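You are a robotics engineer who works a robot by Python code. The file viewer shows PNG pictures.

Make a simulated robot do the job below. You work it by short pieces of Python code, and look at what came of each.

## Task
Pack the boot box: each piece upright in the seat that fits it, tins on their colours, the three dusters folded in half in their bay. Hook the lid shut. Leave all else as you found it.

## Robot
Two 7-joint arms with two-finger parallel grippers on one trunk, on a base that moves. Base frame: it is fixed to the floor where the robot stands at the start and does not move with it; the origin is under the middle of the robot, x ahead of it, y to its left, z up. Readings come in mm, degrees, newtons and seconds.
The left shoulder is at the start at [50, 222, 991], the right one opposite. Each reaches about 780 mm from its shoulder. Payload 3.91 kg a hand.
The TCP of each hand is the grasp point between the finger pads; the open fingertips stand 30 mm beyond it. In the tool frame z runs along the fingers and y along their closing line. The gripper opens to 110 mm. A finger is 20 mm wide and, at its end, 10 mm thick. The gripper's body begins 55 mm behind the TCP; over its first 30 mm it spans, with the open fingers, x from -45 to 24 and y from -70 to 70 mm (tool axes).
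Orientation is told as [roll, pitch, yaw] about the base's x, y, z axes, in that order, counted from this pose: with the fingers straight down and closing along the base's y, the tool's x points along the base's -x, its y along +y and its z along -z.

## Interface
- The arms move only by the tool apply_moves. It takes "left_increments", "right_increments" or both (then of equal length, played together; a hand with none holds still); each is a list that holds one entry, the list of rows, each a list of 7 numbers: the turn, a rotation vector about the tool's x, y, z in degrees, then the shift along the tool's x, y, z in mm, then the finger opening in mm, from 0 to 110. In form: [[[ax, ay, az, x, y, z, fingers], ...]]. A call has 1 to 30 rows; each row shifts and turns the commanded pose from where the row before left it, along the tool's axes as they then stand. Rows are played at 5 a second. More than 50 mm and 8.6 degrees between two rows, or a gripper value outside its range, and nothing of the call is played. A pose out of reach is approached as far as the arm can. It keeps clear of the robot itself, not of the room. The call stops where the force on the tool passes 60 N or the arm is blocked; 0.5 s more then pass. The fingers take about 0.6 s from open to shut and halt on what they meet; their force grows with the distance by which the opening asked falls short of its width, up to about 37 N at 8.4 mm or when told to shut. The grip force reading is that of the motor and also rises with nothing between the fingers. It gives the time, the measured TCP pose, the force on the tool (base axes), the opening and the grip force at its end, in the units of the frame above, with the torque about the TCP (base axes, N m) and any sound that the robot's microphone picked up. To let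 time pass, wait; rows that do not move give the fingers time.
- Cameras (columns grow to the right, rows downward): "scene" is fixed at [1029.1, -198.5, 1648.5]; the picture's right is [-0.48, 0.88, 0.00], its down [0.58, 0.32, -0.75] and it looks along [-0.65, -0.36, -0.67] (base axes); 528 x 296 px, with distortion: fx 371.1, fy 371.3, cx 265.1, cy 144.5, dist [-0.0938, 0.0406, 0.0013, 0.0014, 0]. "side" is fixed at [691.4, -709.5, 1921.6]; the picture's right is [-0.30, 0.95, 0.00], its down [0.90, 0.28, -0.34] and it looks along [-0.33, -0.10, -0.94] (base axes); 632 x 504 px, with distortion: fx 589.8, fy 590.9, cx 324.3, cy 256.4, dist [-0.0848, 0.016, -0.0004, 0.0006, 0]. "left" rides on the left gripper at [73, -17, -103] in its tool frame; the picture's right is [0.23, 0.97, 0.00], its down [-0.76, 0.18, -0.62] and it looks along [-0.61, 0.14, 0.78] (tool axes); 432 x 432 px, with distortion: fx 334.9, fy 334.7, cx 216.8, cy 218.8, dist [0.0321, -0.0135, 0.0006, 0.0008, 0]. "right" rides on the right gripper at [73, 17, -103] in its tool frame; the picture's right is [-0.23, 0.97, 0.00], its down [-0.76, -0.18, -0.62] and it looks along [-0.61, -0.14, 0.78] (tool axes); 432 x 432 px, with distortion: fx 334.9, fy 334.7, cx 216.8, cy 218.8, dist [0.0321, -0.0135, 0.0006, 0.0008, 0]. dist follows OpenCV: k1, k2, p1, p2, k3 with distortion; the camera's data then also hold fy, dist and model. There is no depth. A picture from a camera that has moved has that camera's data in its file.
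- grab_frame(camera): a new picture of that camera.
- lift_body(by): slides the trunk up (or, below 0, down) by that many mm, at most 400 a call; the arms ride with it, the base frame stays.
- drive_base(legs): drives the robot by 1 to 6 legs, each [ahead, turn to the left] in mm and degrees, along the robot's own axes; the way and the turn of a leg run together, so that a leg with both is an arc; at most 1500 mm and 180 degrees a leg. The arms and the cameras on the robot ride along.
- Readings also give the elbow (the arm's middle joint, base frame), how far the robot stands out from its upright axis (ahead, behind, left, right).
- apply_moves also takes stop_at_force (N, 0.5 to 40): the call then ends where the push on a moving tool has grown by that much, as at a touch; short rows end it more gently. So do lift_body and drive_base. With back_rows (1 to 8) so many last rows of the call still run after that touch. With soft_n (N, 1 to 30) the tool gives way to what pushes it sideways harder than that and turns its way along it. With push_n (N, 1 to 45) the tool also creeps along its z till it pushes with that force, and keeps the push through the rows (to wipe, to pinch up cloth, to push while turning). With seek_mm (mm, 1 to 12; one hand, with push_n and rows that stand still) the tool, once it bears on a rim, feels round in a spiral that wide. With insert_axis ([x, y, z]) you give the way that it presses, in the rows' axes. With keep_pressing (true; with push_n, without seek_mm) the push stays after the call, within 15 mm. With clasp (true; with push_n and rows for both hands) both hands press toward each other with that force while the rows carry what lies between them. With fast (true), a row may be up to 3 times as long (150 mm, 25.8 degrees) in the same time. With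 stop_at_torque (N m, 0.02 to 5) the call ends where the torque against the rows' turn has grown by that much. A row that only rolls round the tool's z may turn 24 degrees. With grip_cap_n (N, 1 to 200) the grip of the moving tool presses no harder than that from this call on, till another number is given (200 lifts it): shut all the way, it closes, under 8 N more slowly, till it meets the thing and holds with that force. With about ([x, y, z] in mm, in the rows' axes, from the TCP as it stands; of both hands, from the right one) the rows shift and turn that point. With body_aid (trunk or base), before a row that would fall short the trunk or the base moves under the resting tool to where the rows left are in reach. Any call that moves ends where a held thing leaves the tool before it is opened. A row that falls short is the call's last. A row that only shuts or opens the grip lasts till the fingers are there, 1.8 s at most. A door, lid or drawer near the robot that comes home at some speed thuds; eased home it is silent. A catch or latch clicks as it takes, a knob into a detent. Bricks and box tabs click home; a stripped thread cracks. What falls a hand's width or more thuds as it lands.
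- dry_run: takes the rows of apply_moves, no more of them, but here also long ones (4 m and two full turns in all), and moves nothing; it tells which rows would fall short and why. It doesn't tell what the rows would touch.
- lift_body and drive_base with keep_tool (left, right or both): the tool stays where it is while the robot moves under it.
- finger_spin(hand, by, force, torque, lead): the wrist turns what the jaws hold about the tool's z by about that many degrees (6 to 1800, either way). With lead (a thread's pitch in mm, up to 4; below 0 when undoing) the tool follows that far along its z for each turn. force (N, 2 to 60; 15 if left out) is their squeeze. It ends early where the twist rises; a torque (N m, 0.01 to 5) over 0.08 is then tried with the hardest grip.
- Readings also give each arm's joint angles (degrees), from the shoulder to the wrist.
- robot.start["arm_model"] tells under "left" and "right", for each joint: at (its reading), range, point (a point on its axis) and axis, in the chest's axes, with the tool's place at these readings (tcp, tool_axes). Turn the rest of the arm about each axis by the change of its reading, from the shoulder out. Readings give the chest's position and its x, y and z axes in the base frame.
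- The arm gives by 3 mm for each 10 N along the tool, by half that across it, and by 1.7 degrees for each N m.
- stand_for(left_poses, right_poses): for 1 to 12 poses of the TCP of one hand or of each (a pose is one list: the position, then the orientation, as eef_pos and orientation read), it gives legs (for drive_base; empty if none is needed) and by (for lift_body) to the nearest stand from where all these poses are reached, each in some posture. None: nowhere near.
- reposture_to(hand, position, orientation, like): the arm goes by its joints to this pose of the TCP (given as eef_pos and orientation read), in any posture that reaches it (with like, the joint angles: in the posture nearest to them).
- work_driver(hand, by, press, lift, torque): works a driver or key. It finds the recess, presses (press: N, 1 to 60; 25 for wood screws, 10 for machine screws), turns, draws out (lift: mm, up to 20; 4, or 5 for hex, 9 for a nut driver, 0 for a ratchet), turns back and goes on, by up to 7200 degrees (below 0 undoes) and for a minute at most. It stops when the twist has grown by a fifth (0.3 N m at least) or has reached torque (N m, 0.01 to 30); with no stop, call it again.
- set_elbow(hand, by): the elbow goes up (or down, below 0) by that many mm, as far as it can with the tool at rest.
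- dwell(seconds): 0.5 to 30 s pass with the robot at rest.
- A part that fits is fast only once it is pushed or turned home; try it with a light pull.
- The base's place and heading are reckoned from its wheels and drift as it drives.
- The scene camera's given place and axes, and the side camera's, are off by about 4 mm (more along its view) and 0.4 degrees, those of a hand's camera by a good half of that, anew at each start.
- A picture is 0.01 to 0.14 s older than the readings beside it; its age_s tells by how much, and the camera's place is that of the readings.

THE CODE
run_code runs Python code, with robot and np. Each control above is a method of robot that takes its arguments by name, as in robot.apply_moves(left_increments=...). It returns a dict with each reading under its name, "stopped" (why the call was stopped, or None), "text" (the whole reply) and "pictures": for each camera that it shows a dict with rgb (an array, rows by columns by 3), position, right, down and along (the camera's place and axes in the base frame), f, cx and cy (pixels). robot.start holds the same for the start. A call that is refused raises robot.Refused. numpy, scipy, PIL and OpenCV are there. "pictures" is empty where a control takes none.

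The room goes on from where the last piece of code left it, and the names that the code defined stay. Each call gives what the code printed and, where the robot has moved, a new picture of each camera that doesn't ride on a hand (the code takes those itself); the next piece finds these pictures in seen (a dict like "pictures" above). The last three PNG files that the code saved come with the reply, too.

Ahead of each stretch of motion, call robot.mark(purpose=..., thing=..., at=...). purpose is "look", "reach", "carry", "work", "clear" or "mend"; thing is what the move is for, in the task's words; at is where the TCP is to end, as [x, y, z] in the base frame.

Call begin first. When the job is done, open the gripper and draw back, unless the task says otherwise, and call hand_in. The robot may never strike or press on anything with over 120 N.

Request:
begin()

```text
The code runs in /workdir/runs/start0.
t: 0.0
left_eef_pos: [397.3, -73.7, 999.6]
left_orientation: [-0.1, -0.1, 0.1]
left_force: [0.0, 0.0, 0.0]
left_wrist_torque: [0.0, 0.0, 0.0]
left_width: 109.9
left_gripper_force: 0.2
left_joint angles: [120.0, -1.1, -90.3, 72.0, -61.0, 98.0, -104.7]
left_elbow: [307.0, 196.0, 1140.0]
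right_eef_pos: [300.0, -454.2, 1044.9]
right_orientation: [0.0, -0.1, 0.1]
right_force: [0.0, 0.0, 0.0]
right_wrist_torque: [0.0, 0.0, 0.0]
right_width: 109.9
right_gripper_force: 0.1
right_joint angles: [112.1, -8.8, 64.7, 96.8, 62.7, 113.7, 81.2]
right_elbow: [322.0, -194.0, 1111.0]
trunk travel left (down, up): [-233.0, 249.0]
robot x, y, heading: [-1.5, 2.4, 0.1]
stands out: [440.0, 290.0, 290.0, 520.0]
chest position: [-0.0, -0.0, 991.2]
chest axes: [[1.0, 0.0, 0.0], [0.0, 1.0, 0.0], [0.0, 0.0, 1.0]]
at 0 s; pictures: scene, side
```

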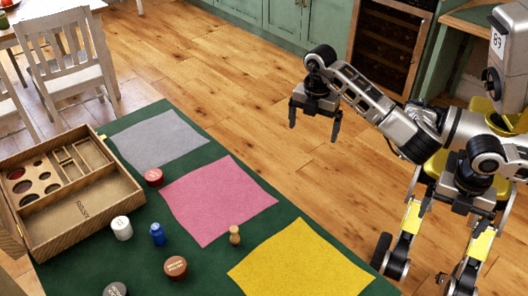

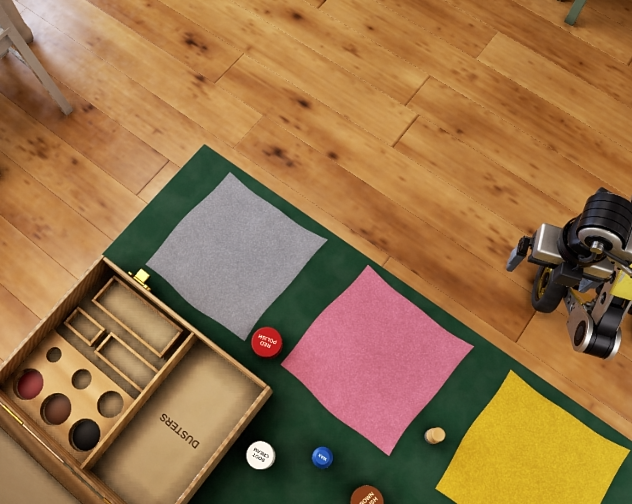

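```python
import numpy as np, cv2
from PIL import Image
print(robot.start.keys())
for k,v in robot.start.items():
    if k not in('pictures',): print(k, v)
P=robot.start['pictures']
for k,v in P.items(): print(k,{a:b for a,b in v.items() if a!='rgb'})
def save(rgb,name,s=2,crop=None):
    a=np.asarray(rgb)
    if crop: a=a[crop[1]:crop[3],crop[0]:crop[2]]
    a=cv2.resize(a,None,fx=s,fy=s,interpolation=cv2.INTER_CUBIC)
    Image.fromarray(a).save(name)
l=robot.grab_frame(camera='left'); r=robot.grab_frame(camera='right')
print(l.keys()); print(l['text'])
save(np.hstack([l['pictures']['left']['rgb'],r['pictures']['right']['rgb']]),'h.png',2)
save(P['scene']['rgb'],'sc.png',3)
save(P['side']['rgb'],'si.png',2.5)
```

```text
dict_keys(['stopped', 'text', 't', 'left_eef_pos', 'left_orientation', 'left_force', 'left_wrist_torque', 'left_width', 'left_gripper_force', 'left_joint angles', 'left_elbow', 'right_eef_pos', 'right_orientation', 'right_force', 'right_wrist_torque', 'right_width', 'right_gripper_force', 'right_joint angles', 'right_elbow', 'trunk travel left (down, up)', 'robot x, y, heading', 'stands out', 'chest position', 'chest axes', 'pictures', 'arm_model'])
stopped None
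text t: 0.0
left_eef_pos: [397.3, -73.7, 999.6]
left_orientation: [-0.1, -0.1, 0.1]
left_force: [0.0, 0.0, 0.0]
left_wrist_torque: [0.0, 0.0, 0.0]
left_width: 109.9
left_gripper_force: 0.2
left_joint angles: [120.0, -1.1, -90.3, 72.0, -61.0, 98.0, -104.7]
left_elbow: [307.0, 196.0, 1140.0]
right_eef_pos: [300.0, -454.2, 1044.9]
right_orientation: [0.0, -0.1, 0.1]
right_force: [0.0, 0.0, 0.0]
right_wrist_torque: [0.0, 0.0, 0.0]
right_width: 109.9
right_gripper_force: 0.1
right_joint angles: [112.1, -8.8, 64.7, 96.8, 62.7, 113.7, 81.2]
right_elbow: [322.0, -194.0, 1111.0]
trunk travel left (down, up): [-233.0, 249.0]
robot x, y, heading: [-1.5, 2.4, 0.1]
stands out: [440.0, 290.0, 290.0, 520.0]
chest position: [-0.0, -0.0, 991.2]
chest axes: [[1.0, 0.0, 0.0], [0.0, 1.0, 0.0], [0.0, 0.0, 1.0]]
t 0.0
left_eef_pos [397.3, -73.7, 999.6]
left_orientation [-0.1, -0.1, 0.1]
left_force [0.0, 0.0, 0.0]
left_wrist_torque [0.0, 0.0, 0.0]
left_width 109.9
left_gripper_force 0.2
left_joint angles [120.0, -1.1, -90.3, 72.0, -61.0, 98.0, -104.7]
left_elbow [307.0, 196.0, 1140.0]
right_eef_pos [300.0, -454.2, 1044.9]
right_orientation [0.0, -0.1, 0.1]
right_force [0.0, 0.0, 0.0]
right_wrist_torque [0.0, 0.0, 0.0]
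right_width 109.9
right_gripper_force 0.1
right_joint angles [112.1, -8.8, 64.7, 96.8, 62.7, 113.7, 81.2]
right_elbow [322.0, -194.0, 1111.0]
trunk travel left (down, up) [-233.0, 249.0]
robot x, y, heading [-1.5, 2.4, 0.1]
stands out [440.0, 290.0, 290.0, 520.0]
chest position [-0.0, -0.0, 991.2]
chest axes [[1.0, 0.0, 0.0], [0.0, 1.0, 0.0], [0.0, 0.0, 1.0]]
arm_model {'left': {'at': [120.0, -1.14, -90.33, 72.0, -61.05, 97.97, -104.73], 'range': [[-66.0, 170.0], [-23.0, 147.0], [-147.0, 147.0], [2.0, 144.0], [-164.0, 164.0], [-115.0, 115.0], [-172.0, 172.0]], 'point': [[50.0, 157.8, 0.0], [50.0, 222.2, 0.0], [127.3, 220.5, 44.6], [307.4, 196.3, 148.5], [347.3, 113.9, 171.0], [397.1, -73.5, 198.5], [397.1, -73.6, 143.5]], 'axis': [[0.0, -1.0, 0.0], [-0.5, 0.0, 0.866], [-0.8659, 0.0199, -0.4999], [0.5001, 0.0058, -0.866], [-0.2539, 0.957, -0.1402], [0.9665, 0.2565, 0.0009], [-0.0013, 0.0013, 1.0]], 'slides': [False, False, False, False, False, False, False], 'tcp': [397.3, -73.7, 8.5], 'tool_axes': [[-1.0, -0.0023, -0.0013], [-0.0023, 1.0, -0.0013], [0.0013, -0.0013, -1.0]]}, 'right': {'at': [112.12, -8.83, 64.68, 96.77, 62.69, 113.68, 81.17], 'range': [[-66.0, 170.0], [-23.0, 147.0], [-147.0, 147.0], [2.0, 144.0], [-164.0, 164.0], [-115.0, 115.0], [-172.0, 172.0]], 'point': [[50.0, -157.8, 0.0], [50.0, -222.2, 0.0], [131.7, -208.5, 33.2], [321.8, -194.4, 119.7], [327.0, -276.9, 165.1], [299.6, -454.1, 243.8], [299.7, -454.1, 188.8]], 'axis': [[0.0, -1.0, 0.0], [0.3765, 0.0, -0.9264], [0.9154, 0.1536, 0.372], [0.4012, -0.4226, -0.8127], [-0.1401, -0.9051, 0.4015], [0.9884, -0.1519, 0.0023], [0.0023, -0.0003, -1.0]], 'slides': [False, False, False, False, False, False, False], 'tcp': [300.0, -454.2, 53.8], 'tool_axes': [[-1.0, -0.0015, -0.0023], [-0.0015, 1.0, -0.0003], [0.0023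, -0.0003, -1.0]]}}
scene {'position': array([1029.1, -198.5, 1648.5]), 'right': array([-0.4807,  0.8769,  0.    ]), 'down': array([ 0.5839,  0.3201, -0.746 ]), 'along': array([-0.6542, -0.3586, -0.6659]), 'f': 371.1, 'cx': 265.1, 'cy': 144.5, 'fy': 371.3, 'dist': array([-0.0938,  0.0406,  0.0013,  0.0014,  0.    ]), 'model': 'radial', 'age_s': 0.093}
right {'position': array([ 226. , -437.2, 1148.4]), 'right': array([ 2.278e-01,  9.737e-01, -4.000e-04]), 'down': array([ 0.7593, -0.1774,  0.626 ]), 'along': array([ 0.6094, -0.1429, -0.7798]), 'f': 334.9, 'cx': 216.8, 'cy': 218.8, 'fy': 334.7, 'dist': array([ 0.0321, -0.0135,  0.0006,  0.0008,  0.    ]), 'model': 'radial', 'age_s': 0.11}
left {'position': array([ 324. ,  -90.9, 1101.9]), 'right': array([-0.2276,  0.9737, -0.0027]), 'down': array([0.76  , 0.1794, 0.6246]), 'along': array([ 0.6087,  0.1401, -0.781 ]), 'f': 334.9, 'cx': 216.8, 'cy': 218.8, 'fy': 334.7, 'dist': array([ 0.0321, -0.0135,  0.0006,  0.0008,  0.    ]), 'model': 'radial', 'age_s': 0.126}
side {'position': array([ 691.4, -709.5, 1921.6]), 'right': array([-0.3022,  0.9532,  0.    ]), 'down': array([ 0.8961,  0.2841, -0.341 ]), 'along': array([-0.3251, -0.1031, -0.94  ]), 'f': 589.8, 'cx': 324.3, 'cy': 256.4, 'fy': 590.9, 'dist': array([-0.0848,  0.016 , -0.0004,  0.0006,  0.    ]), 'model': 'radial', 'age_s': 0.114}
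dict_keys(['stopped', 'text', 'taken', 'pictures'])
taken
at 0 s; pictures: h.png, sc.png, si.png
```

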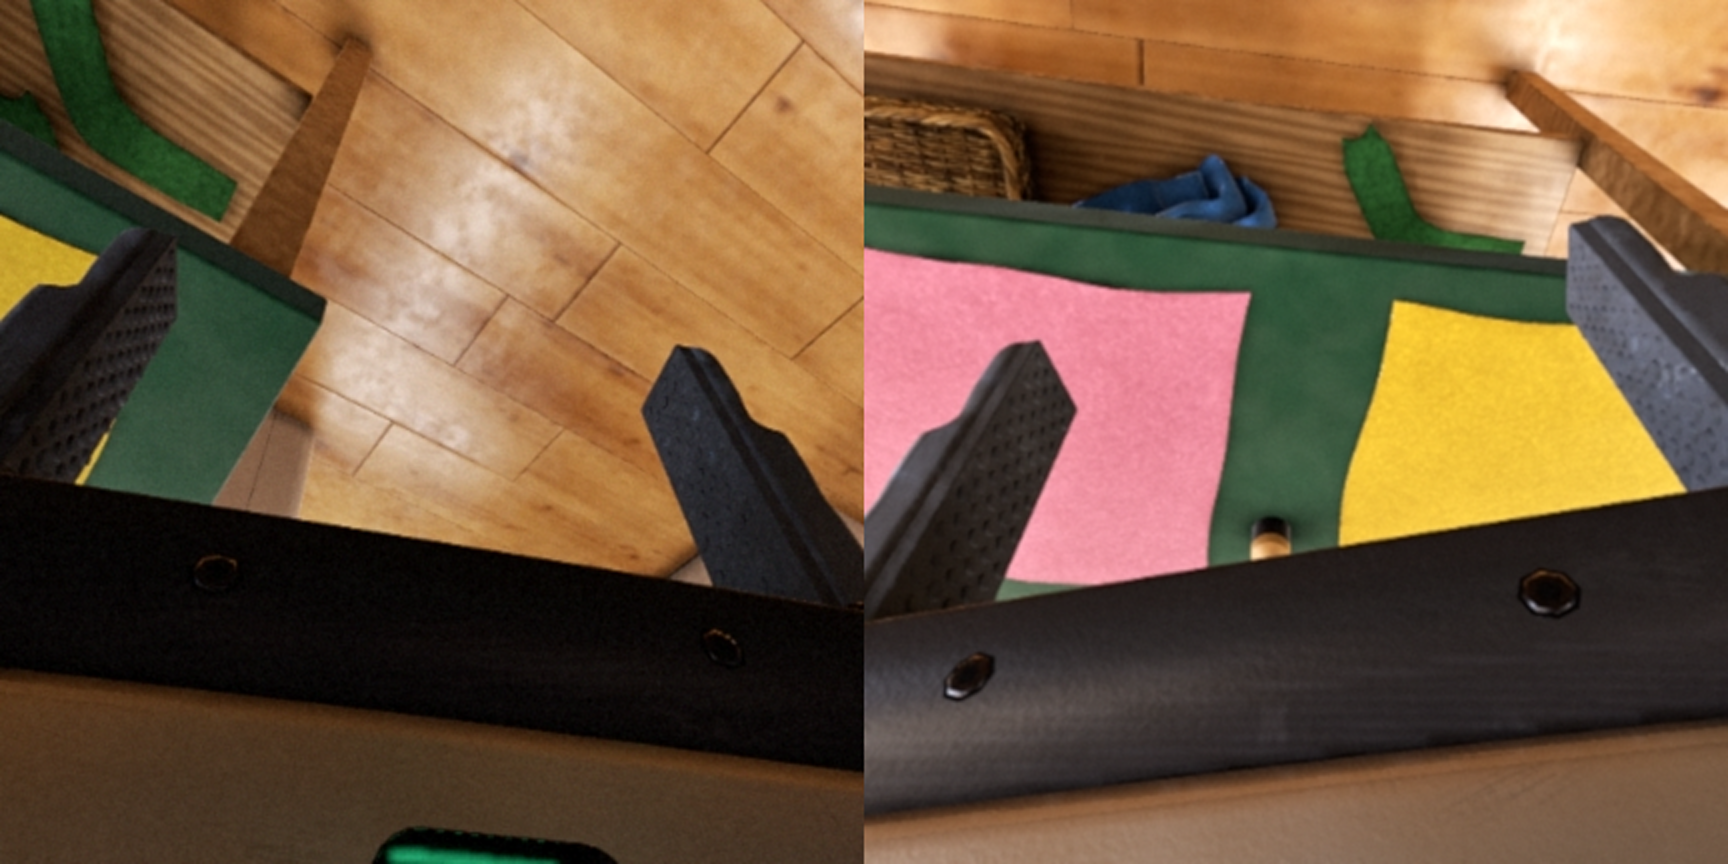

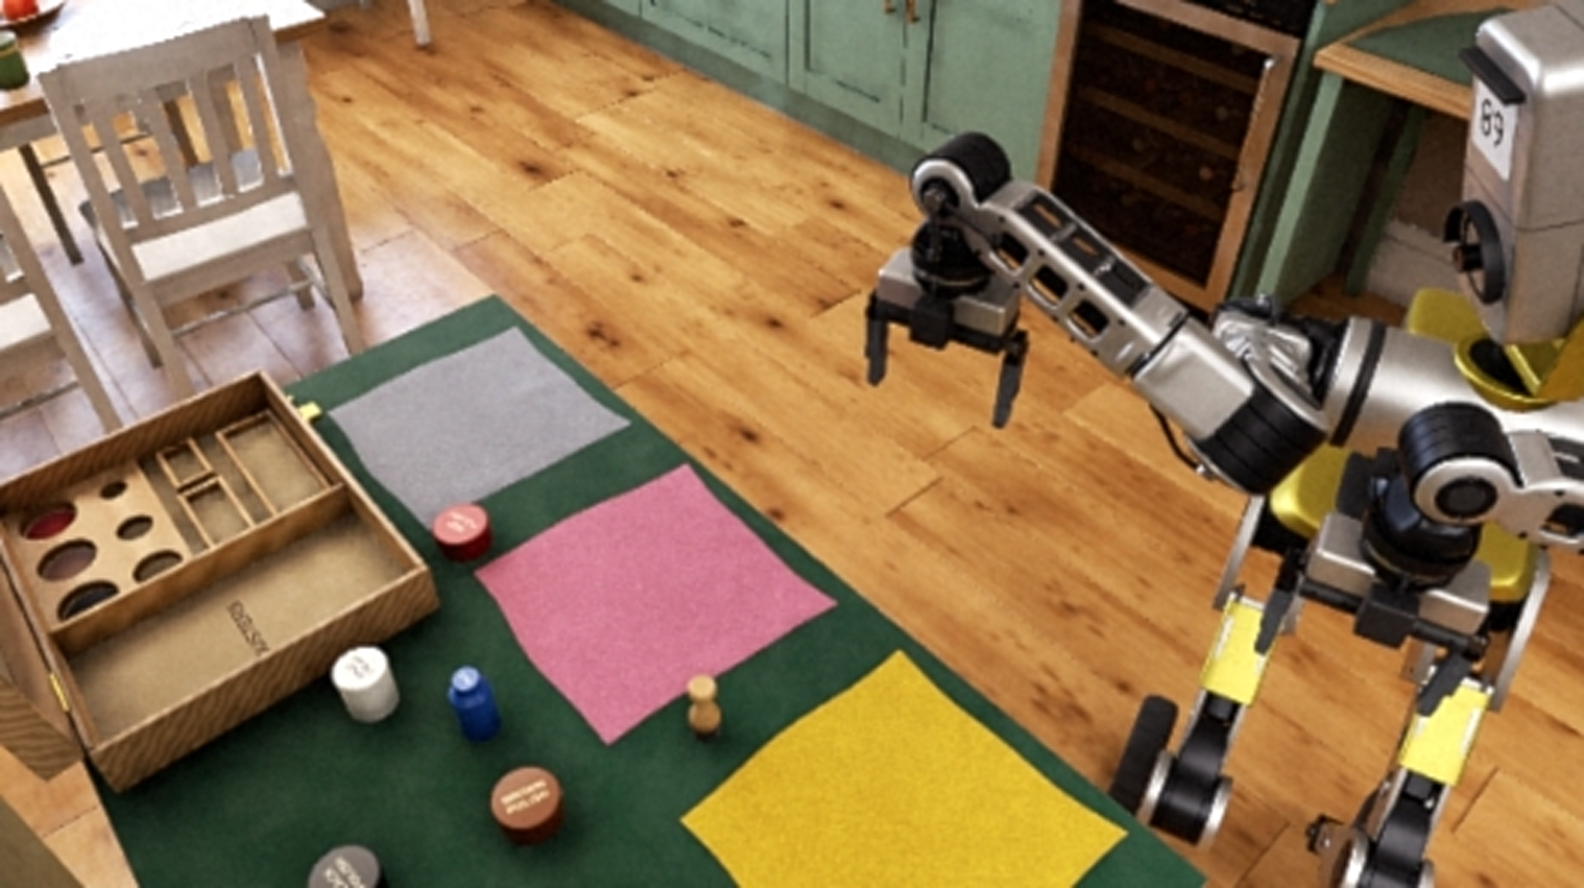

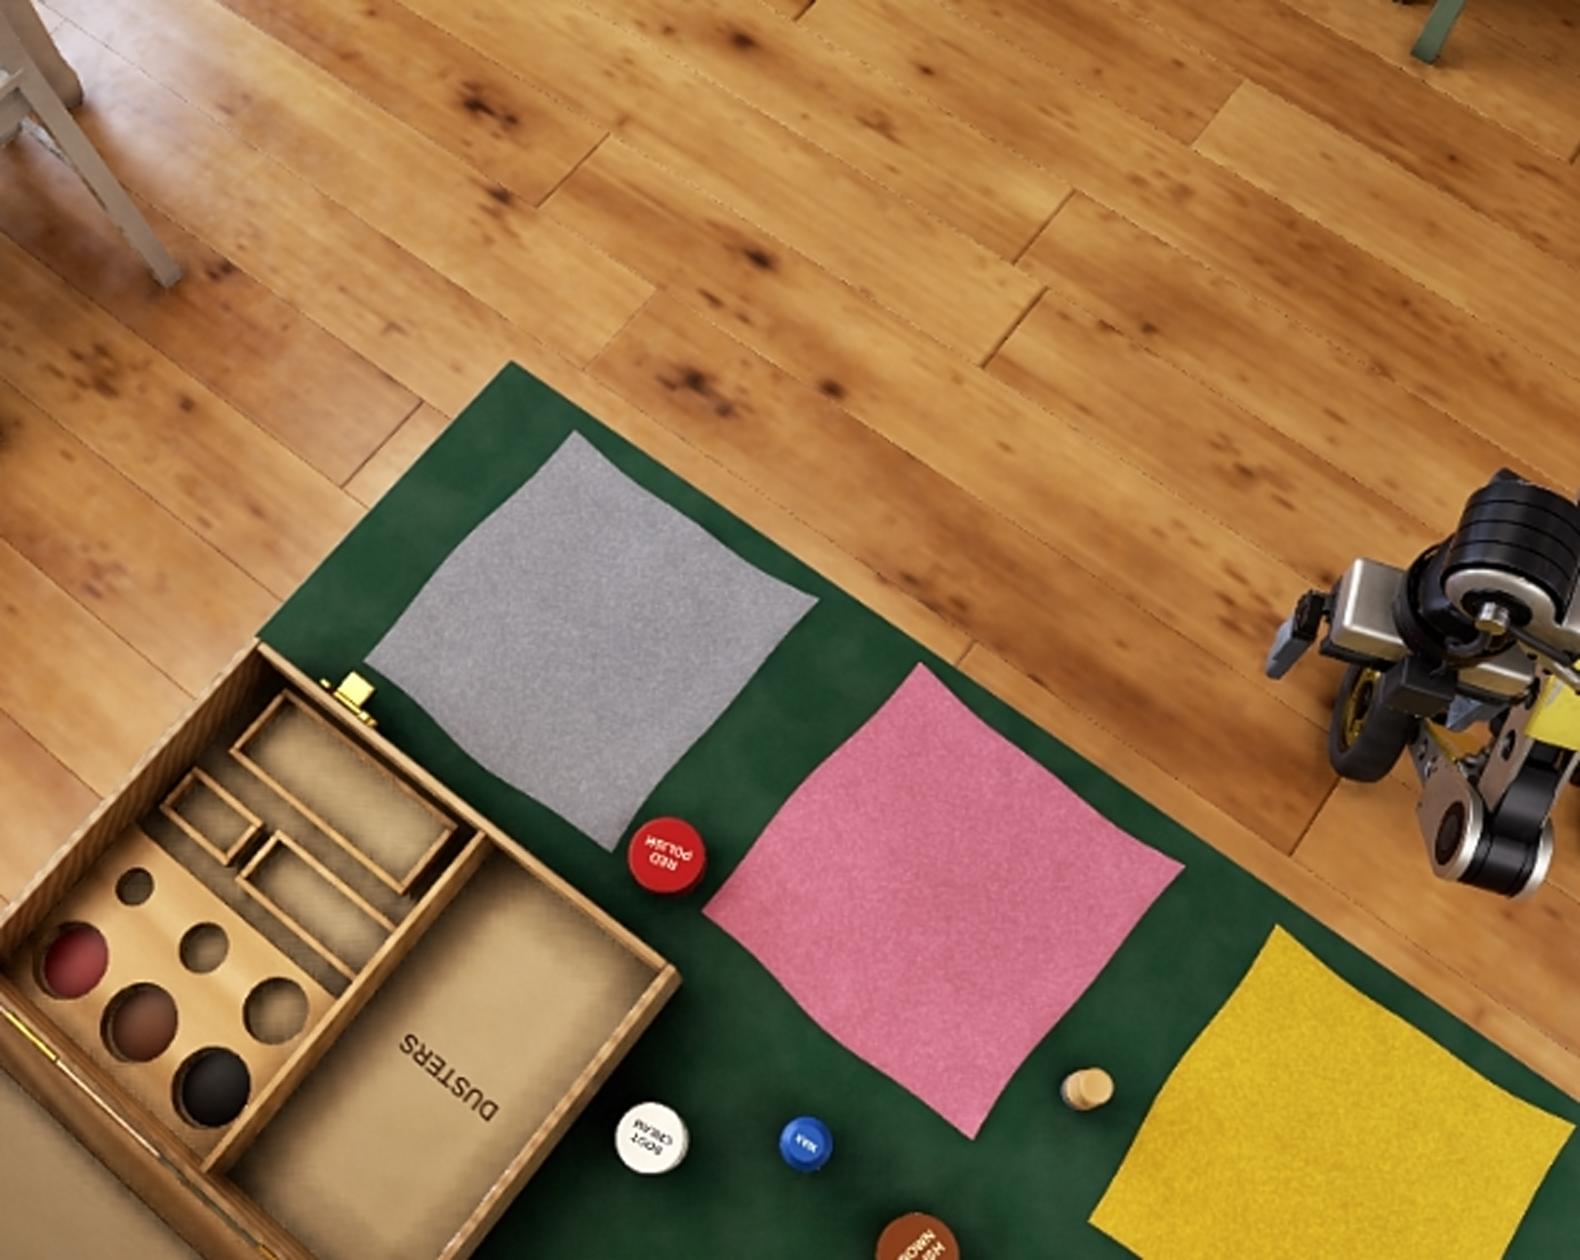

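```python
def K(c): return np.array([[c['f'],0,c['cx']],[0,c.get('fy',c['f']),c['cy']],[0,0,1.]])
def Rc(c): return np.array([c['right'],c['down'],c['along']],float)
def ray(c,uv):
    p=cv2.undistortPoints(np.array([[uv]],float),K(c),np.array(c['dist'],float),None,None,None,) [0,0] if False else cv2.undistortPointsIter(np.array([[uv]],float),K(c),np.array(c['dist'],float),None,None,(3,50,1e-9))[0,0]
    d=Rc(c).T@np.array([p[0],p[1],1.]); return np.array(c['position'],float),d/np.linalg.norm(d)
def onz(c,uv,z):
    o,d=ray(c,uv); return o+d*(z-o[2])/d[2]
def proj(c,X):
    X=np.atleast_2d(np.array(X,float)); Y=(X-np.array(c['position']))@Rc(c).T
    uv,_=cv2.projectPoints(Y,np.zeros(3),np.zeros(3),K(c),np.array(c['dist'],float)); return uv[:,0]
def tri(*obs):
    A=np.zeros((3,3));b=np.zeros(3);rs=[]
    for c,uv in obs:
        o,d=ray(c,uv);M=np.eye(3)-np.outer(d,d);A+=M;b+=M@o;rs.append((o,M))
    X=np.linalg.solve(A,b); return X,[round(float(np.linalg.norm(M@(X-o))),1) for o,M in rs]
np.set_printoptions(precision=1,suppress=True,linewidth=150)
SC=P['scene'];SI=P['side'];RH=r['pictures']['right'];LH=l['pictures']['left']
def s3(u,v): return ((u+.5)/3-.5,(v+.5)/3-.5)
def s25(u,v): return ((u+.5)/2.5-.5,(v+.5)/2.5-.5)
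pts={'tablecorner':((495,295),(512,361)),'grey1':((516,326),(575,430)),'grey2':((631,423),(820,599)),'grey4':((329,411),(364,661)),
'pink1':((686,464),(921,661)),'pink2':((837,603),(1186,866)),'pink3':((609,745),(974,1140)),'pink4':((474,572),(702,911)),
'y1':((900,650),(1277,925)),'y2':((1128,833),(1576,1127)),'y4':((681,820),(1088,1220)),
'red':((461,522),(667,855)),'cream':((360,665),(651,1138)),'wax':((466,679),(806,1141)),'daub':((702,686),(1094,1086)),'brown':((525,797),(918,1255)),
'boxc1':((260,371),(259,641)),'boxc2':((429,569),(680,972)),'hook':((311,410),(355,688)),
'holeRed':((48,521),(72,960)),'holeBrown':((66,560),(139,1021)),'holeBlack':((88,600),(211,1086)),'h1':((113,489),(134,886)),'h2':((134,527),(203,947)),'h3':((157,566),(276,1010))}
for k,(a,b) in pts.items():
    print(k,*tri((SC,s3(*a)),(SI,s25(*b))))
```

```text
tablecorner [  123.8 -1168.7   780.8] [0.8, 0.8]
grey1 [  175.4 -1087.    789.5] [1.0, 1.0]
grey2 [ 263.9 -838.1  793.4] [0.4, 0.4]
grey4 [  424.8 -1174.6   793.6] [3.5, 3.5]
pink1 [ 290.3 -744.1  792.2] [0.7, 0.7]
pink2 [ 391.6 -501.5  798.3] [0.8, 0.8]
pink3 [ 634.5 -603.1  800.8] [0.7, 0.7]
pink4 [ 534.5 -846.   795.3] [1.4, 1.4]
y1 [ 414.9 -423.4  798.5] [0.0, 0.0]
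y2 [ 498.2 -176.9  802.6] [0.8, 0.8]
y4 [ 663.6 -509.2  799.1] [0.7, 0.7]
red [ 506.3 -881.   825.1] [1.9, 1.9]
cream [ 702.2 -821.4  851.2] [2.3, 2.3]
wax [ 672.3 -718.5  865. ] [1.4, 1.4]
daub [ 577.7 -538.5  862.7] [1.1, 1.1]
brown [ 721.6 -621.8  827.9] [0.8, 0.8]
boxc1 [  449.9 -1239.4   849.1] [1.1, 1.1]
boxc2 [ 589.1 -839.2  857.7] [1.5, 1.5]
hook [  455.2 -1160.    824.1] [3.2, 3.2]
holeRed [  720.3 -1286.    816.4] [2.8, 2.8]
holeBrown [  745.1 -1217.    816.1] [2.3, 2.3]
holeBlack [  769.5 -1142.8   821.2] [2.9, 2.9]
h1 [  653.6 -1264.1   817.3] [3.0, 3.0]
h2 [  679.  -1193.1   816.6] [2.7, 2.7]
h3 [  704.2 -1119.4   820.4] [2.5, 2.5]
at 0 s; pictures: none, as the robot has not moved
```

```python
def ortho(c,z,x0,x1,y0,y1,res=1.0,ang=0,org=(0,0),grid=100):
    # picture up = +x', left = +y'
    xs=np.arange(x1,x0,-res); ys=np.arange(y1,y0,-res)
    X,Y=np.meshgrid(xs,ys,indexing='ij')
    ca,sa=np.cos(np.radians(ang)),np.sin(np.radians(ang))
    W=np.stack([org[0]+ca*X-sa*Y,org[1]+sa*X+ca*Y,np.full_like(X,z)],-1).reshape(-1,3)
    C=(W-np.array(c['position']))@Rc(c).T
    x=C[:,0]/C[:,2];y=C[:,1]/C[:,2];r2=x*x+y*y
    k1,k2,p1,p2,k3=c['dist'];f=1+k1*r2+k2*r2*r2
    u=c['f']*(x*f+2*p1*x*y+p2*(r2+2*x*x))+c['cx'];v=c['fy']*(y*f+p1*(r2+2*y*y)+2*p2*x*y)+c['cy']
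    bad=(C[:,2]<1)|(r2>1.2);u[bad]=-99
    im=cv2.remap(np.asarray(c['rgb']),u.reshape(X.shape).astype('f4'),v.reshape(X.shape).astype('f4'),cv2.INTER_CUBIC).copy()
    if grid:
        for g in np.arange(np.ceil(x0/grid)*grid,x1,grid):
            i=int(round((x1-g)/res)); 
            if i<im.shape[0]: im[i,::3]=(0,255,255); cv2.putText(im,str(int(g)),(2,i-2),0,.45,(255,255,0),1)
        for g in np.arange(np.ceil(y0/grid)*grid,y1,grid):
            j=int(round((y1-g)/res)); 
            if j<im.shape[1]: im[::3,j]=(0,255,255); cv2.putText(im,str(int(g)),(j+2,12),0,.45,(255,255,0),1)
    return im
a=onz(SI,s25(512,361),795);b=onz(SI,s25(1578,1097),795);print(a,b,np.degrees(np.arctan2(*(b-a)[:2])))
a=onz(SC,s3(495,295),795);b=onz(SC,s3(1205,880),795);print(a,b,np.degrees(np.arctan2(*(b-a)[:2])))
save(ortho(SI,795,400,1400,-1200,300,1,-19.5),'a.png',1)
save(ortho(SC,795,400,1400,-1200,300,1,-19.5),'b.png',1)
save(np.hstack([ortho(SC,0,-1200,1400,-3000,400,4,-19.5,grid=500),ortho(SI,0,-1200,1400,-3000,400,4,-19.5,grid=500)]),'c.png',1)
```

```text
[  131.6 -1163.3   795. ] [ 474.2 -174.5  795. ] 19.111482618386205
[  138.  -1152.4   795. ] [ 505.3 -109.4  795. ] 19.403012086226173
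at 0 s; pictures: a.png, b.png, c.png
```

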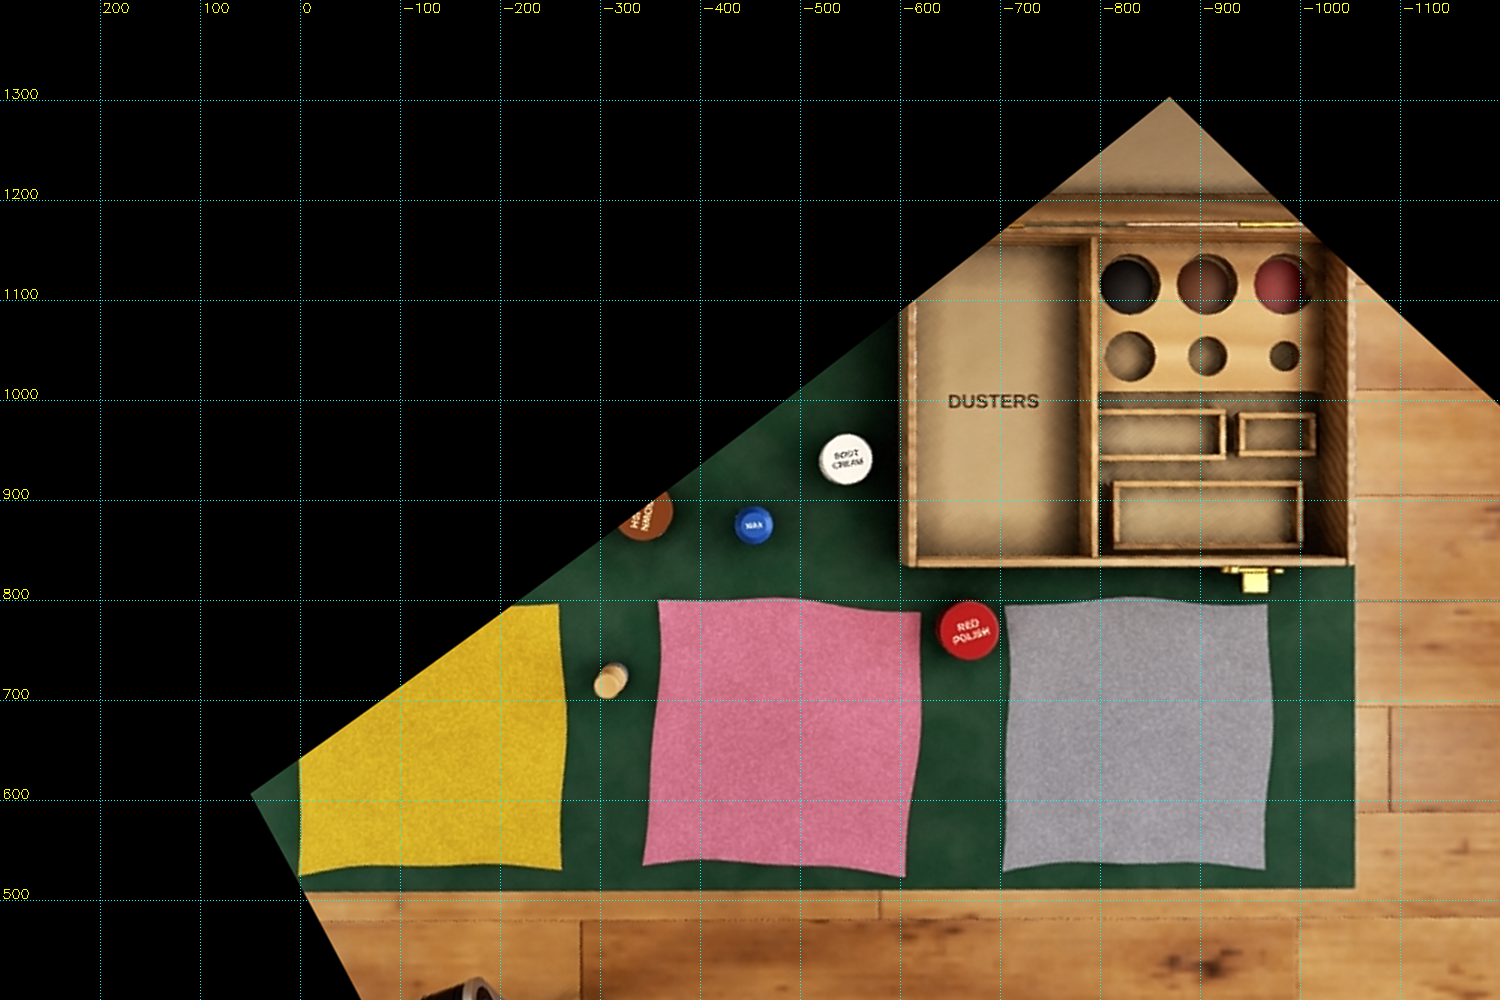

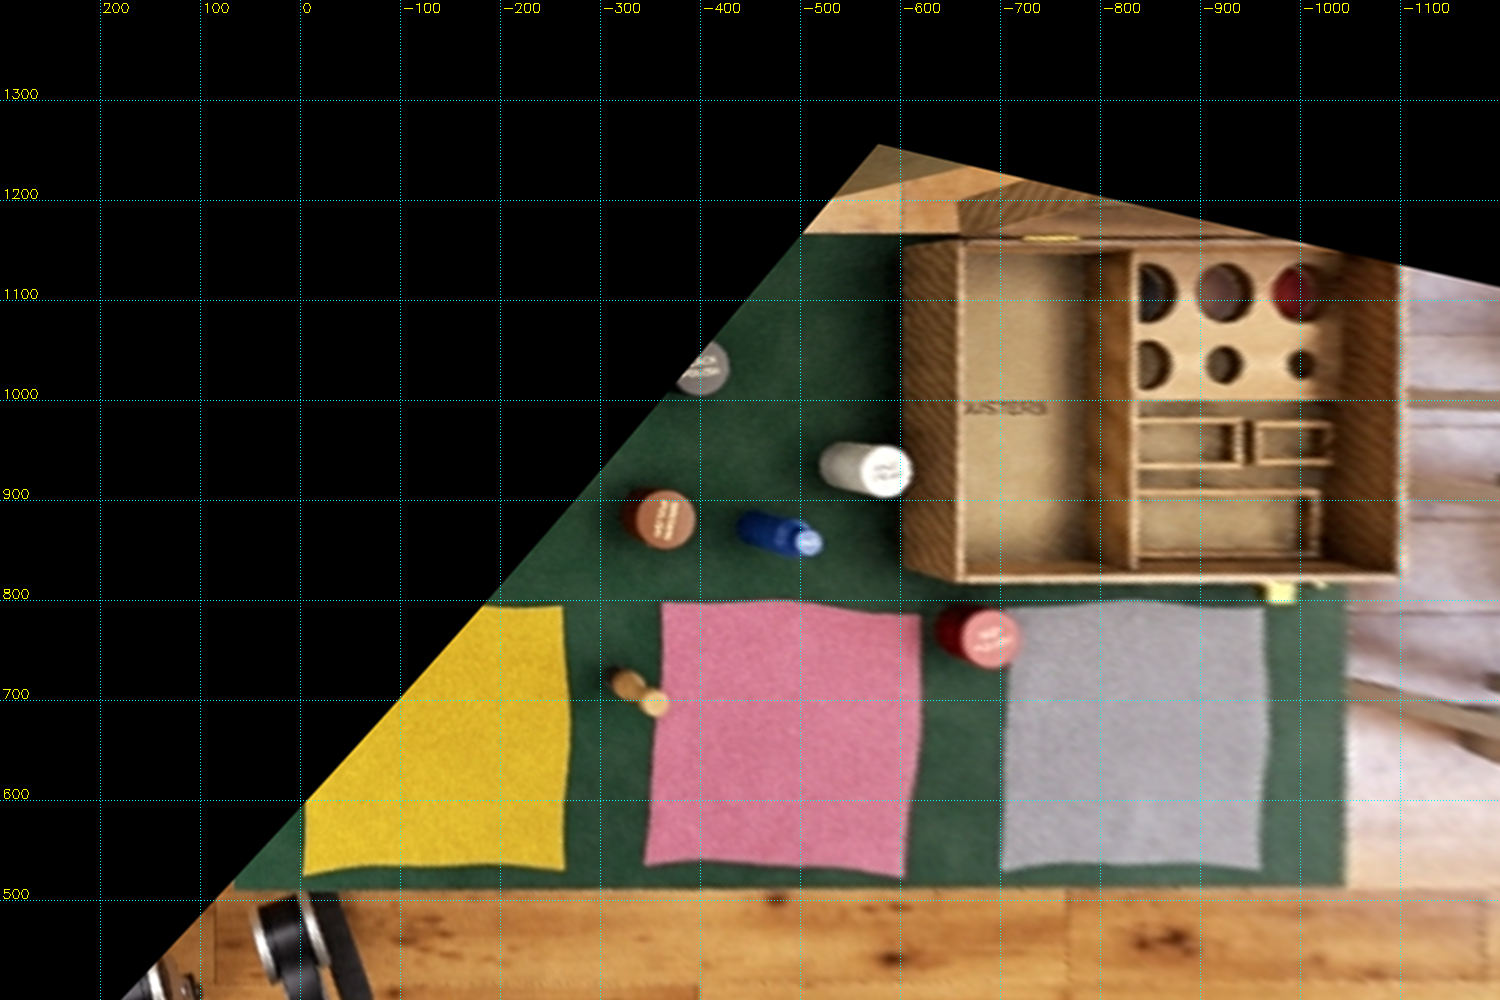

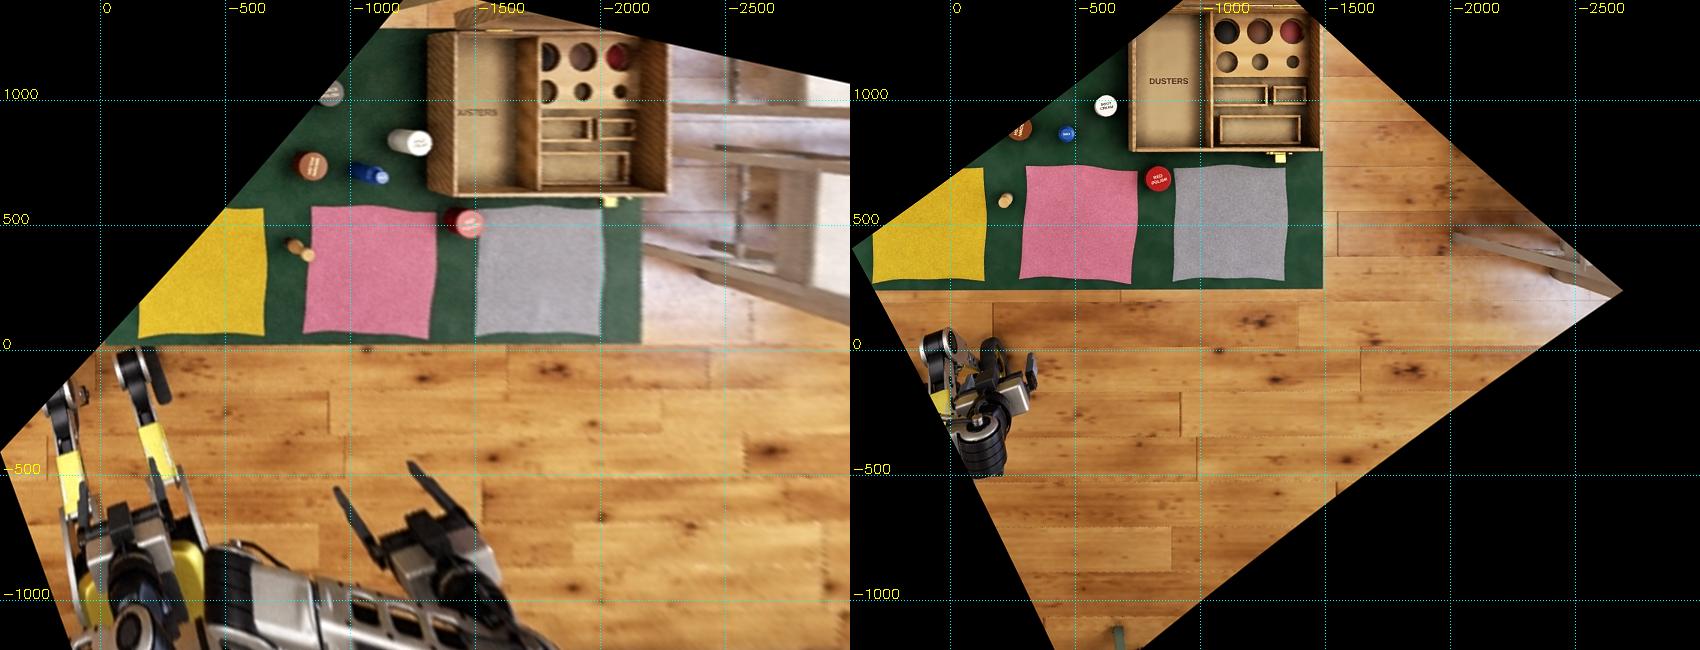

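```python
from scipy.spatial.transform import Rotation as Rot
ANG=-19.3
def Rz(a): return Rot.from_euler('z',a,degrees=True).as_matrix()
def T2B(p): return Rz(ANG)@np.array(p,float)
def B2T(p): return Rz(-ANG)@np.array(p,float)
def endpose(legs,st=(0,0,0)):
    x,y,h=st
    for a,t in legs:
        if abs(t)<1e-6: x+=a*np.cos(np.radians(h));y+=a*np.sin(np.radians(h))
        else:
            R_=a/np.radians(t); x+=R_*(np.sin(np.radians(h+t))-np.sin(np.radians(h))); y+=-R_*(np.cos(np.radians(h+t))-np.cos(np.radians(h)))
        h+=t
    return x,y,h
def sf(hand,poses):
    try:
        r=robot.stand_for(**{hand+'_poses':poses})
    except robot.Refused as e: print('ref',e);return
    return r
r_=sf('right',[list(T2B([1115,-900,850]))+[0,0,ANG]]);print(r_)
for nm,p in {'redseat':[1115,-975,850],'blackseat':[1115,-820,850],'small':[1045,-980,870],'bigseat':[885,-900,850],'bay':[1000,-690,850],'black':[1035,-380,830],'cream':[935,-540,850],'brown':[885,-345,830],'dustfar':[795,-500,830],'backleft':[1050,-100,830]}.items():
  for hand in('right','left'):
    r_=sf(hand,[list(T2B(p))+[0,0,ANG]])
    if r_.get('legs') is not None:
        e=endpose(r_['legs']); print(nm,hand,r_['legs'],r_['by'],B2T([e[0],e[1],0])[:2],round(e[2]-ANG))
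    else: print(nm,hand,r_['text'])
```

```text
{'stopped': None, 'text': 'legs: None\nby: None', 'legs': None, 'by': None, 'pictures': {}}
redseat right legs: None
by: None
redseat left legs: None
by: None
blackseat right legs: None
by: None
blackseat left legs: None
by: None
small right legs: None
by: None
small left legs: None
by: None
bigseat right [[0.0, -90.0], [675.0, 0.0], [0.0, 120.0]] 0.0 [ 223.1 -637.1] 49
bigseat left [[0.0, 84.8], [-828.4, 0.0], [0.0, -174.8]] 0.0 [ 201.8 -803.4] -71
bay right [[0.0, -90.0], [675.0, 0.0], [0.0, 150.0]] 0.0 [ 223.1 -637.1] 79
bay left legs: None
by: None
black right [[0.0, 5.2], [828.4, 0.0], [0.0, -5.2]] 0.0 [753.8 343.5] 19
black left legs: None
by: None
cream right [[0.0, -80.5], [456.2, 0.0], [0.0, 110.5]] 0.0 [ 219.8 -399.8] 49
cream left [[0.0, -90.0], [675.0, 0.0]] 0.0 [ 223.1 -637.1] -71
brown right [[0.0, -56.3], [270.4, 0.0], [0.0, 86.3]] 0.0 [ 216.  -162.7] 49
brown left [[0.0, -78.7], [382.4, 0.0], [0.0, -11.3]] 0.0 [ 194.7 -329.1] -71
dustfar right [[0.0, -56.3], [270.4, 0.0], [0.0, 71.3]] 0.0 [ 216.  -162.7] 34
dustfar left [[0.0, -80.5], [456.2, 0.0], [0.0, 20.5]] 0.0 [ 219.8 -399.8] -41
backleft right [[0.0, 12.5], [691.5, 0.0], [0.0, -12.5]] 0.0 [587.7 364.4] 19
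backleft left [[0.0, 5.2], [828.4, 0.0], [0.0, -95.2]] 0.0 [753.8 343.5] -71
at 0 s; pictures: scene, side
```

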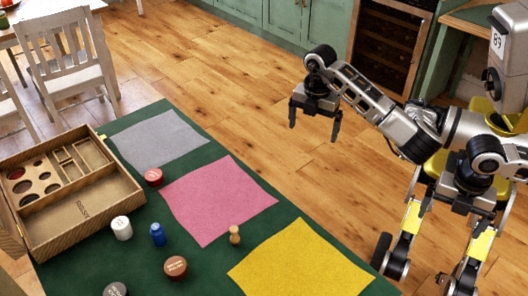

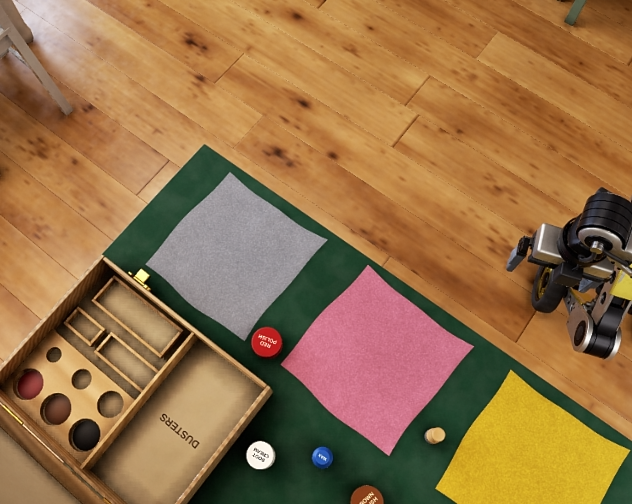

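```python
for k,(a,b) in {'knee':((1215,815),(1540,860)),'knee_in':((1160,795),(1450,835)),'wheeltop':((1160,700),(1365,665))}.items(): print(k,*tri((SC,s3(*a)),(SI,s25(*b))))
def h2(u,v,off=0): return ((u-off+.5)/2-.5,(v+.5)/2-.5)
print('left corner',B2T(onz(LH,h2(322,322),795)), B2T(onz(LH,h2(215,497),795)), 'leg foot',B2T(onz(LH,h2(355,40),0)))
print('pink2',tri((RH,h2(1251,293,864)),(SI,s25(1186,866))),tri((RH,h2(1251,293,864)),(SC,s3(837,603))))
print('y1',tri((RH,h2(1394,300,864)),(SI,s25(1277,925))),tri((RH,h2(1394,300,864)),(SC,s3(900,650))))
import itertools
for v in (-200,-400,-600):
  for u in (950,980,1010,1030,1050,1080,1110):
    for hand in ('left','right'):
        r_=sf(hand,[list(T2B([u,v,850]))+[0,0,ANG]])
        if r_.get('legs') is not None:
            e=endpose(r_['legs']); print(u,v,hand,r_['by'],B2T([e[0],e[1],0])[:2],round(e[2]-ANG))
```

```text
knee [176.5 -75.2 415. ] [6.7, 6.7]
knee_in [ 153.4 -146.7  362. ] [2.3, 2.3]
wheeltop [-111.5 -202.7  182.6] [27.0, 27.0]
left corner [509.8  62.6 795. ] [657.8  61.5 795. ] leg foot [530.7   8.3   0. ]
pink2 (array([ 390.5, -502.2,  798.6]), [1.2, 1.2]) (array([ 390.9, -503.2,  796.3]), [0.5, 0.5])
y1 (array([ 414.2, -423.8,  796.7]), [0.8, 0.8]) (array([ 413.8, -424.2,  796.8]), [0.3, 0.3])
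950 -200 left 0.0 [ 216.  -162.7] -71
950 -200 right 0.0 [587.7 364.4] 19
980 -200 left 0.0 [ 216.  -162.7] -71
980 -200 right 0.0 [587.7 364.4] 19
1010 -200 right 0.0 [658.4 389.4] 19
1030 -200 right 0.0 [658.4 389.4] 19
1050 -200 right 0.0 [753.8 343.5] 19
1080 -200 right 0.0 [753.8 343.5] 19
1110 -200 right 0.0 [753.8 343.5] 19
950 -400 left 0.0 [ 219.8 -399.8] -71
950 -400 right 0.0 [ 219.8 -399.8] 79
980 -400 left 0.0 [ 219.8 -399.8] -71
980 -400 right 0.0 [ 219.8 -399.8] 79
950 -600 left 0.0 [ 223.1 -637.1] -71
950 -600 right 0.0 [ 219.8 -399.8] 49
980 -600 left 0.0 [ 223.1 -637.1] -71
980 -600 right 0.0 [ 223.1 -637.1] 79
at 0 s; pictures: scene, side
```

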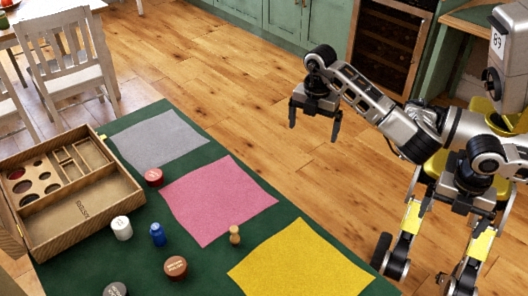

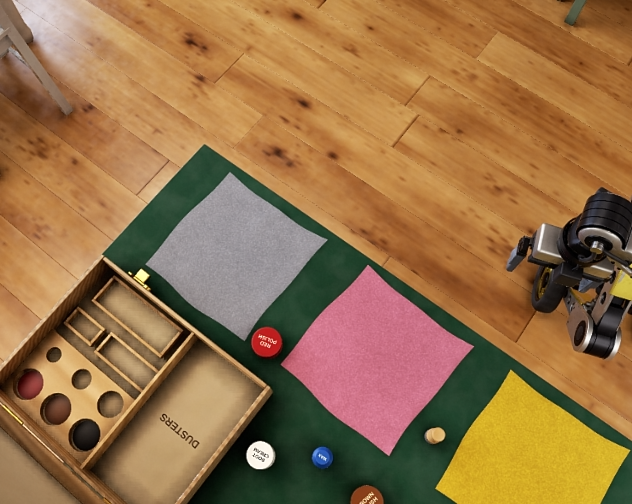

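```python
R0=np.diag([-1.,1,-1])
def ori2R(o): return Rot.from_euler('xyz',o,degrees=True).as_matrix()@R0
def R2ori(R): return Rot.from_matrix(R@R0).as_euler('xyz',degrees=True)
S={'r':robot.start}
def upd(r):
    if 'left_eef_pos' in r: S['r']=r
    return r
def cur(h): return np.array(S['r'][h+'_eef_pos'],float),ori2R(S['r'][h+'_orientation'])
def brief(r):
    print('t',r.get('t'),'stopped:',r['stopped'],'| base',r.get('robot x, y, heading'),'chest z',r['chest position'][2])
    for h in('left','right'):
        print(' ',h,r[h+'_eef_pos'],r[h+'_orientation'],'F',r[h+'_force'],'w',r[h+'_width'],r[h+'_gripper_force'],'q',r[h+'_joint angles'])
    known=('t:','left_','right_','trunk travel','robot x','stands out','chest')
    for ln in r['text'].split('\n'):
        if not ln.startswith(known): print('  >',ln)
def torows(p0,R0_,poses,ws):
    rows=[];p,R=p0,R0_
    for (q,Q),w in zip(poses,ws):
        rows.append(list(map(float,list(Rot.from_matrix(R.T@Q).as_rotvec(degrees=True))+list(R.T@(q-p))+[w])));p,R=q,Q
    return rows
def ease(n):
    t=np.arange(1,n+1)/n
    a=min(.5,max(.2,1.5/n)); v=1/(1-a)
    return np.where(t<a,v*t*t/(2*a),np.where(t>1-a,1-v*(1-t)**2/(2*a),v*(t-a/2)))
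def line(p0,Ra,p1,Rb,n):
    rv=Rot.from_matrix(Ra.T@Rb).as_rotvec()
    return [(p0+(p1-p0)*s,Ra@Rot.from_rotvec(rv*s).as_matrix()) for s in ease(n)]
p0,Ra=cur('right'); p1=np.array([340,-420,1130.]); Rb=ori2R([0,-25,8])
rows=torows(p0,Ra,line(p0,Ra,p1,Rb,6),[110]*6); print(np.array(rows)); print(Rb[:,2])
print(robot.dry_run(right_increments=[rows])['text'])
robot.mark(purpose='look',thing='pieces on the back left of the table',at=list(p1))
r_=upd(robot.apply_moves(right_increments=[rows])); brief(r_); print(r_['pictures'].keys())
def grab(c): return robot.grab_frame(camera=c)['pictures'][c]
R1=grab('right'); save(R1['rgb'][::-1,::-1],'h.png',3)
```

```text
[[ -0.1  -1.8  -0.6  -3.    2.5  -6.3 110. ]
 [ -0.4  -5.1  -1.6  -8.8   6.9 -17.  110. ]
 [ -0.4  -5.5  -1.7 -11.4   7.4 -17.6 110. ]
 [ -0.4  -5.5  -1.7 -13.3   7.1 -16.4 110. ]
 [ -0.4  -5.1  -1.6 -13.7   6.2 -13.7 110. ]
 [ -0.1  -1.8  -0.6  -5.5   2.1  -4.5 110. ]]
[ 0.4  0.1 -0.9]
every row is in reach
t 1.7 stopped: None | base [-1.5, 2.4, 0.1] chest z 991.1
  left [397.3, -73.7, 999.6] [-0.1, -0.1, 0.1] F [-0.9, -1.2, -0.4] w 109.9 0.0 q [120.0, -1.1, -90.3, 72.0, -61.0, 98.0, -104.7]
  right [339.7, -419.9, 1130.3] [-0.3, -25.1, 8.0] F [-1.2, 0.6, -2.9] w 109.9 0.1 q [138.9, -16.5, 81.4, 93.9, 65.8, 106.1, 90.9]
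  > right joints allow a turn about the tool's z of: [80.0, -280.0]
dict_keys([])
at 2 s; pictures: scene, side, h.png
```

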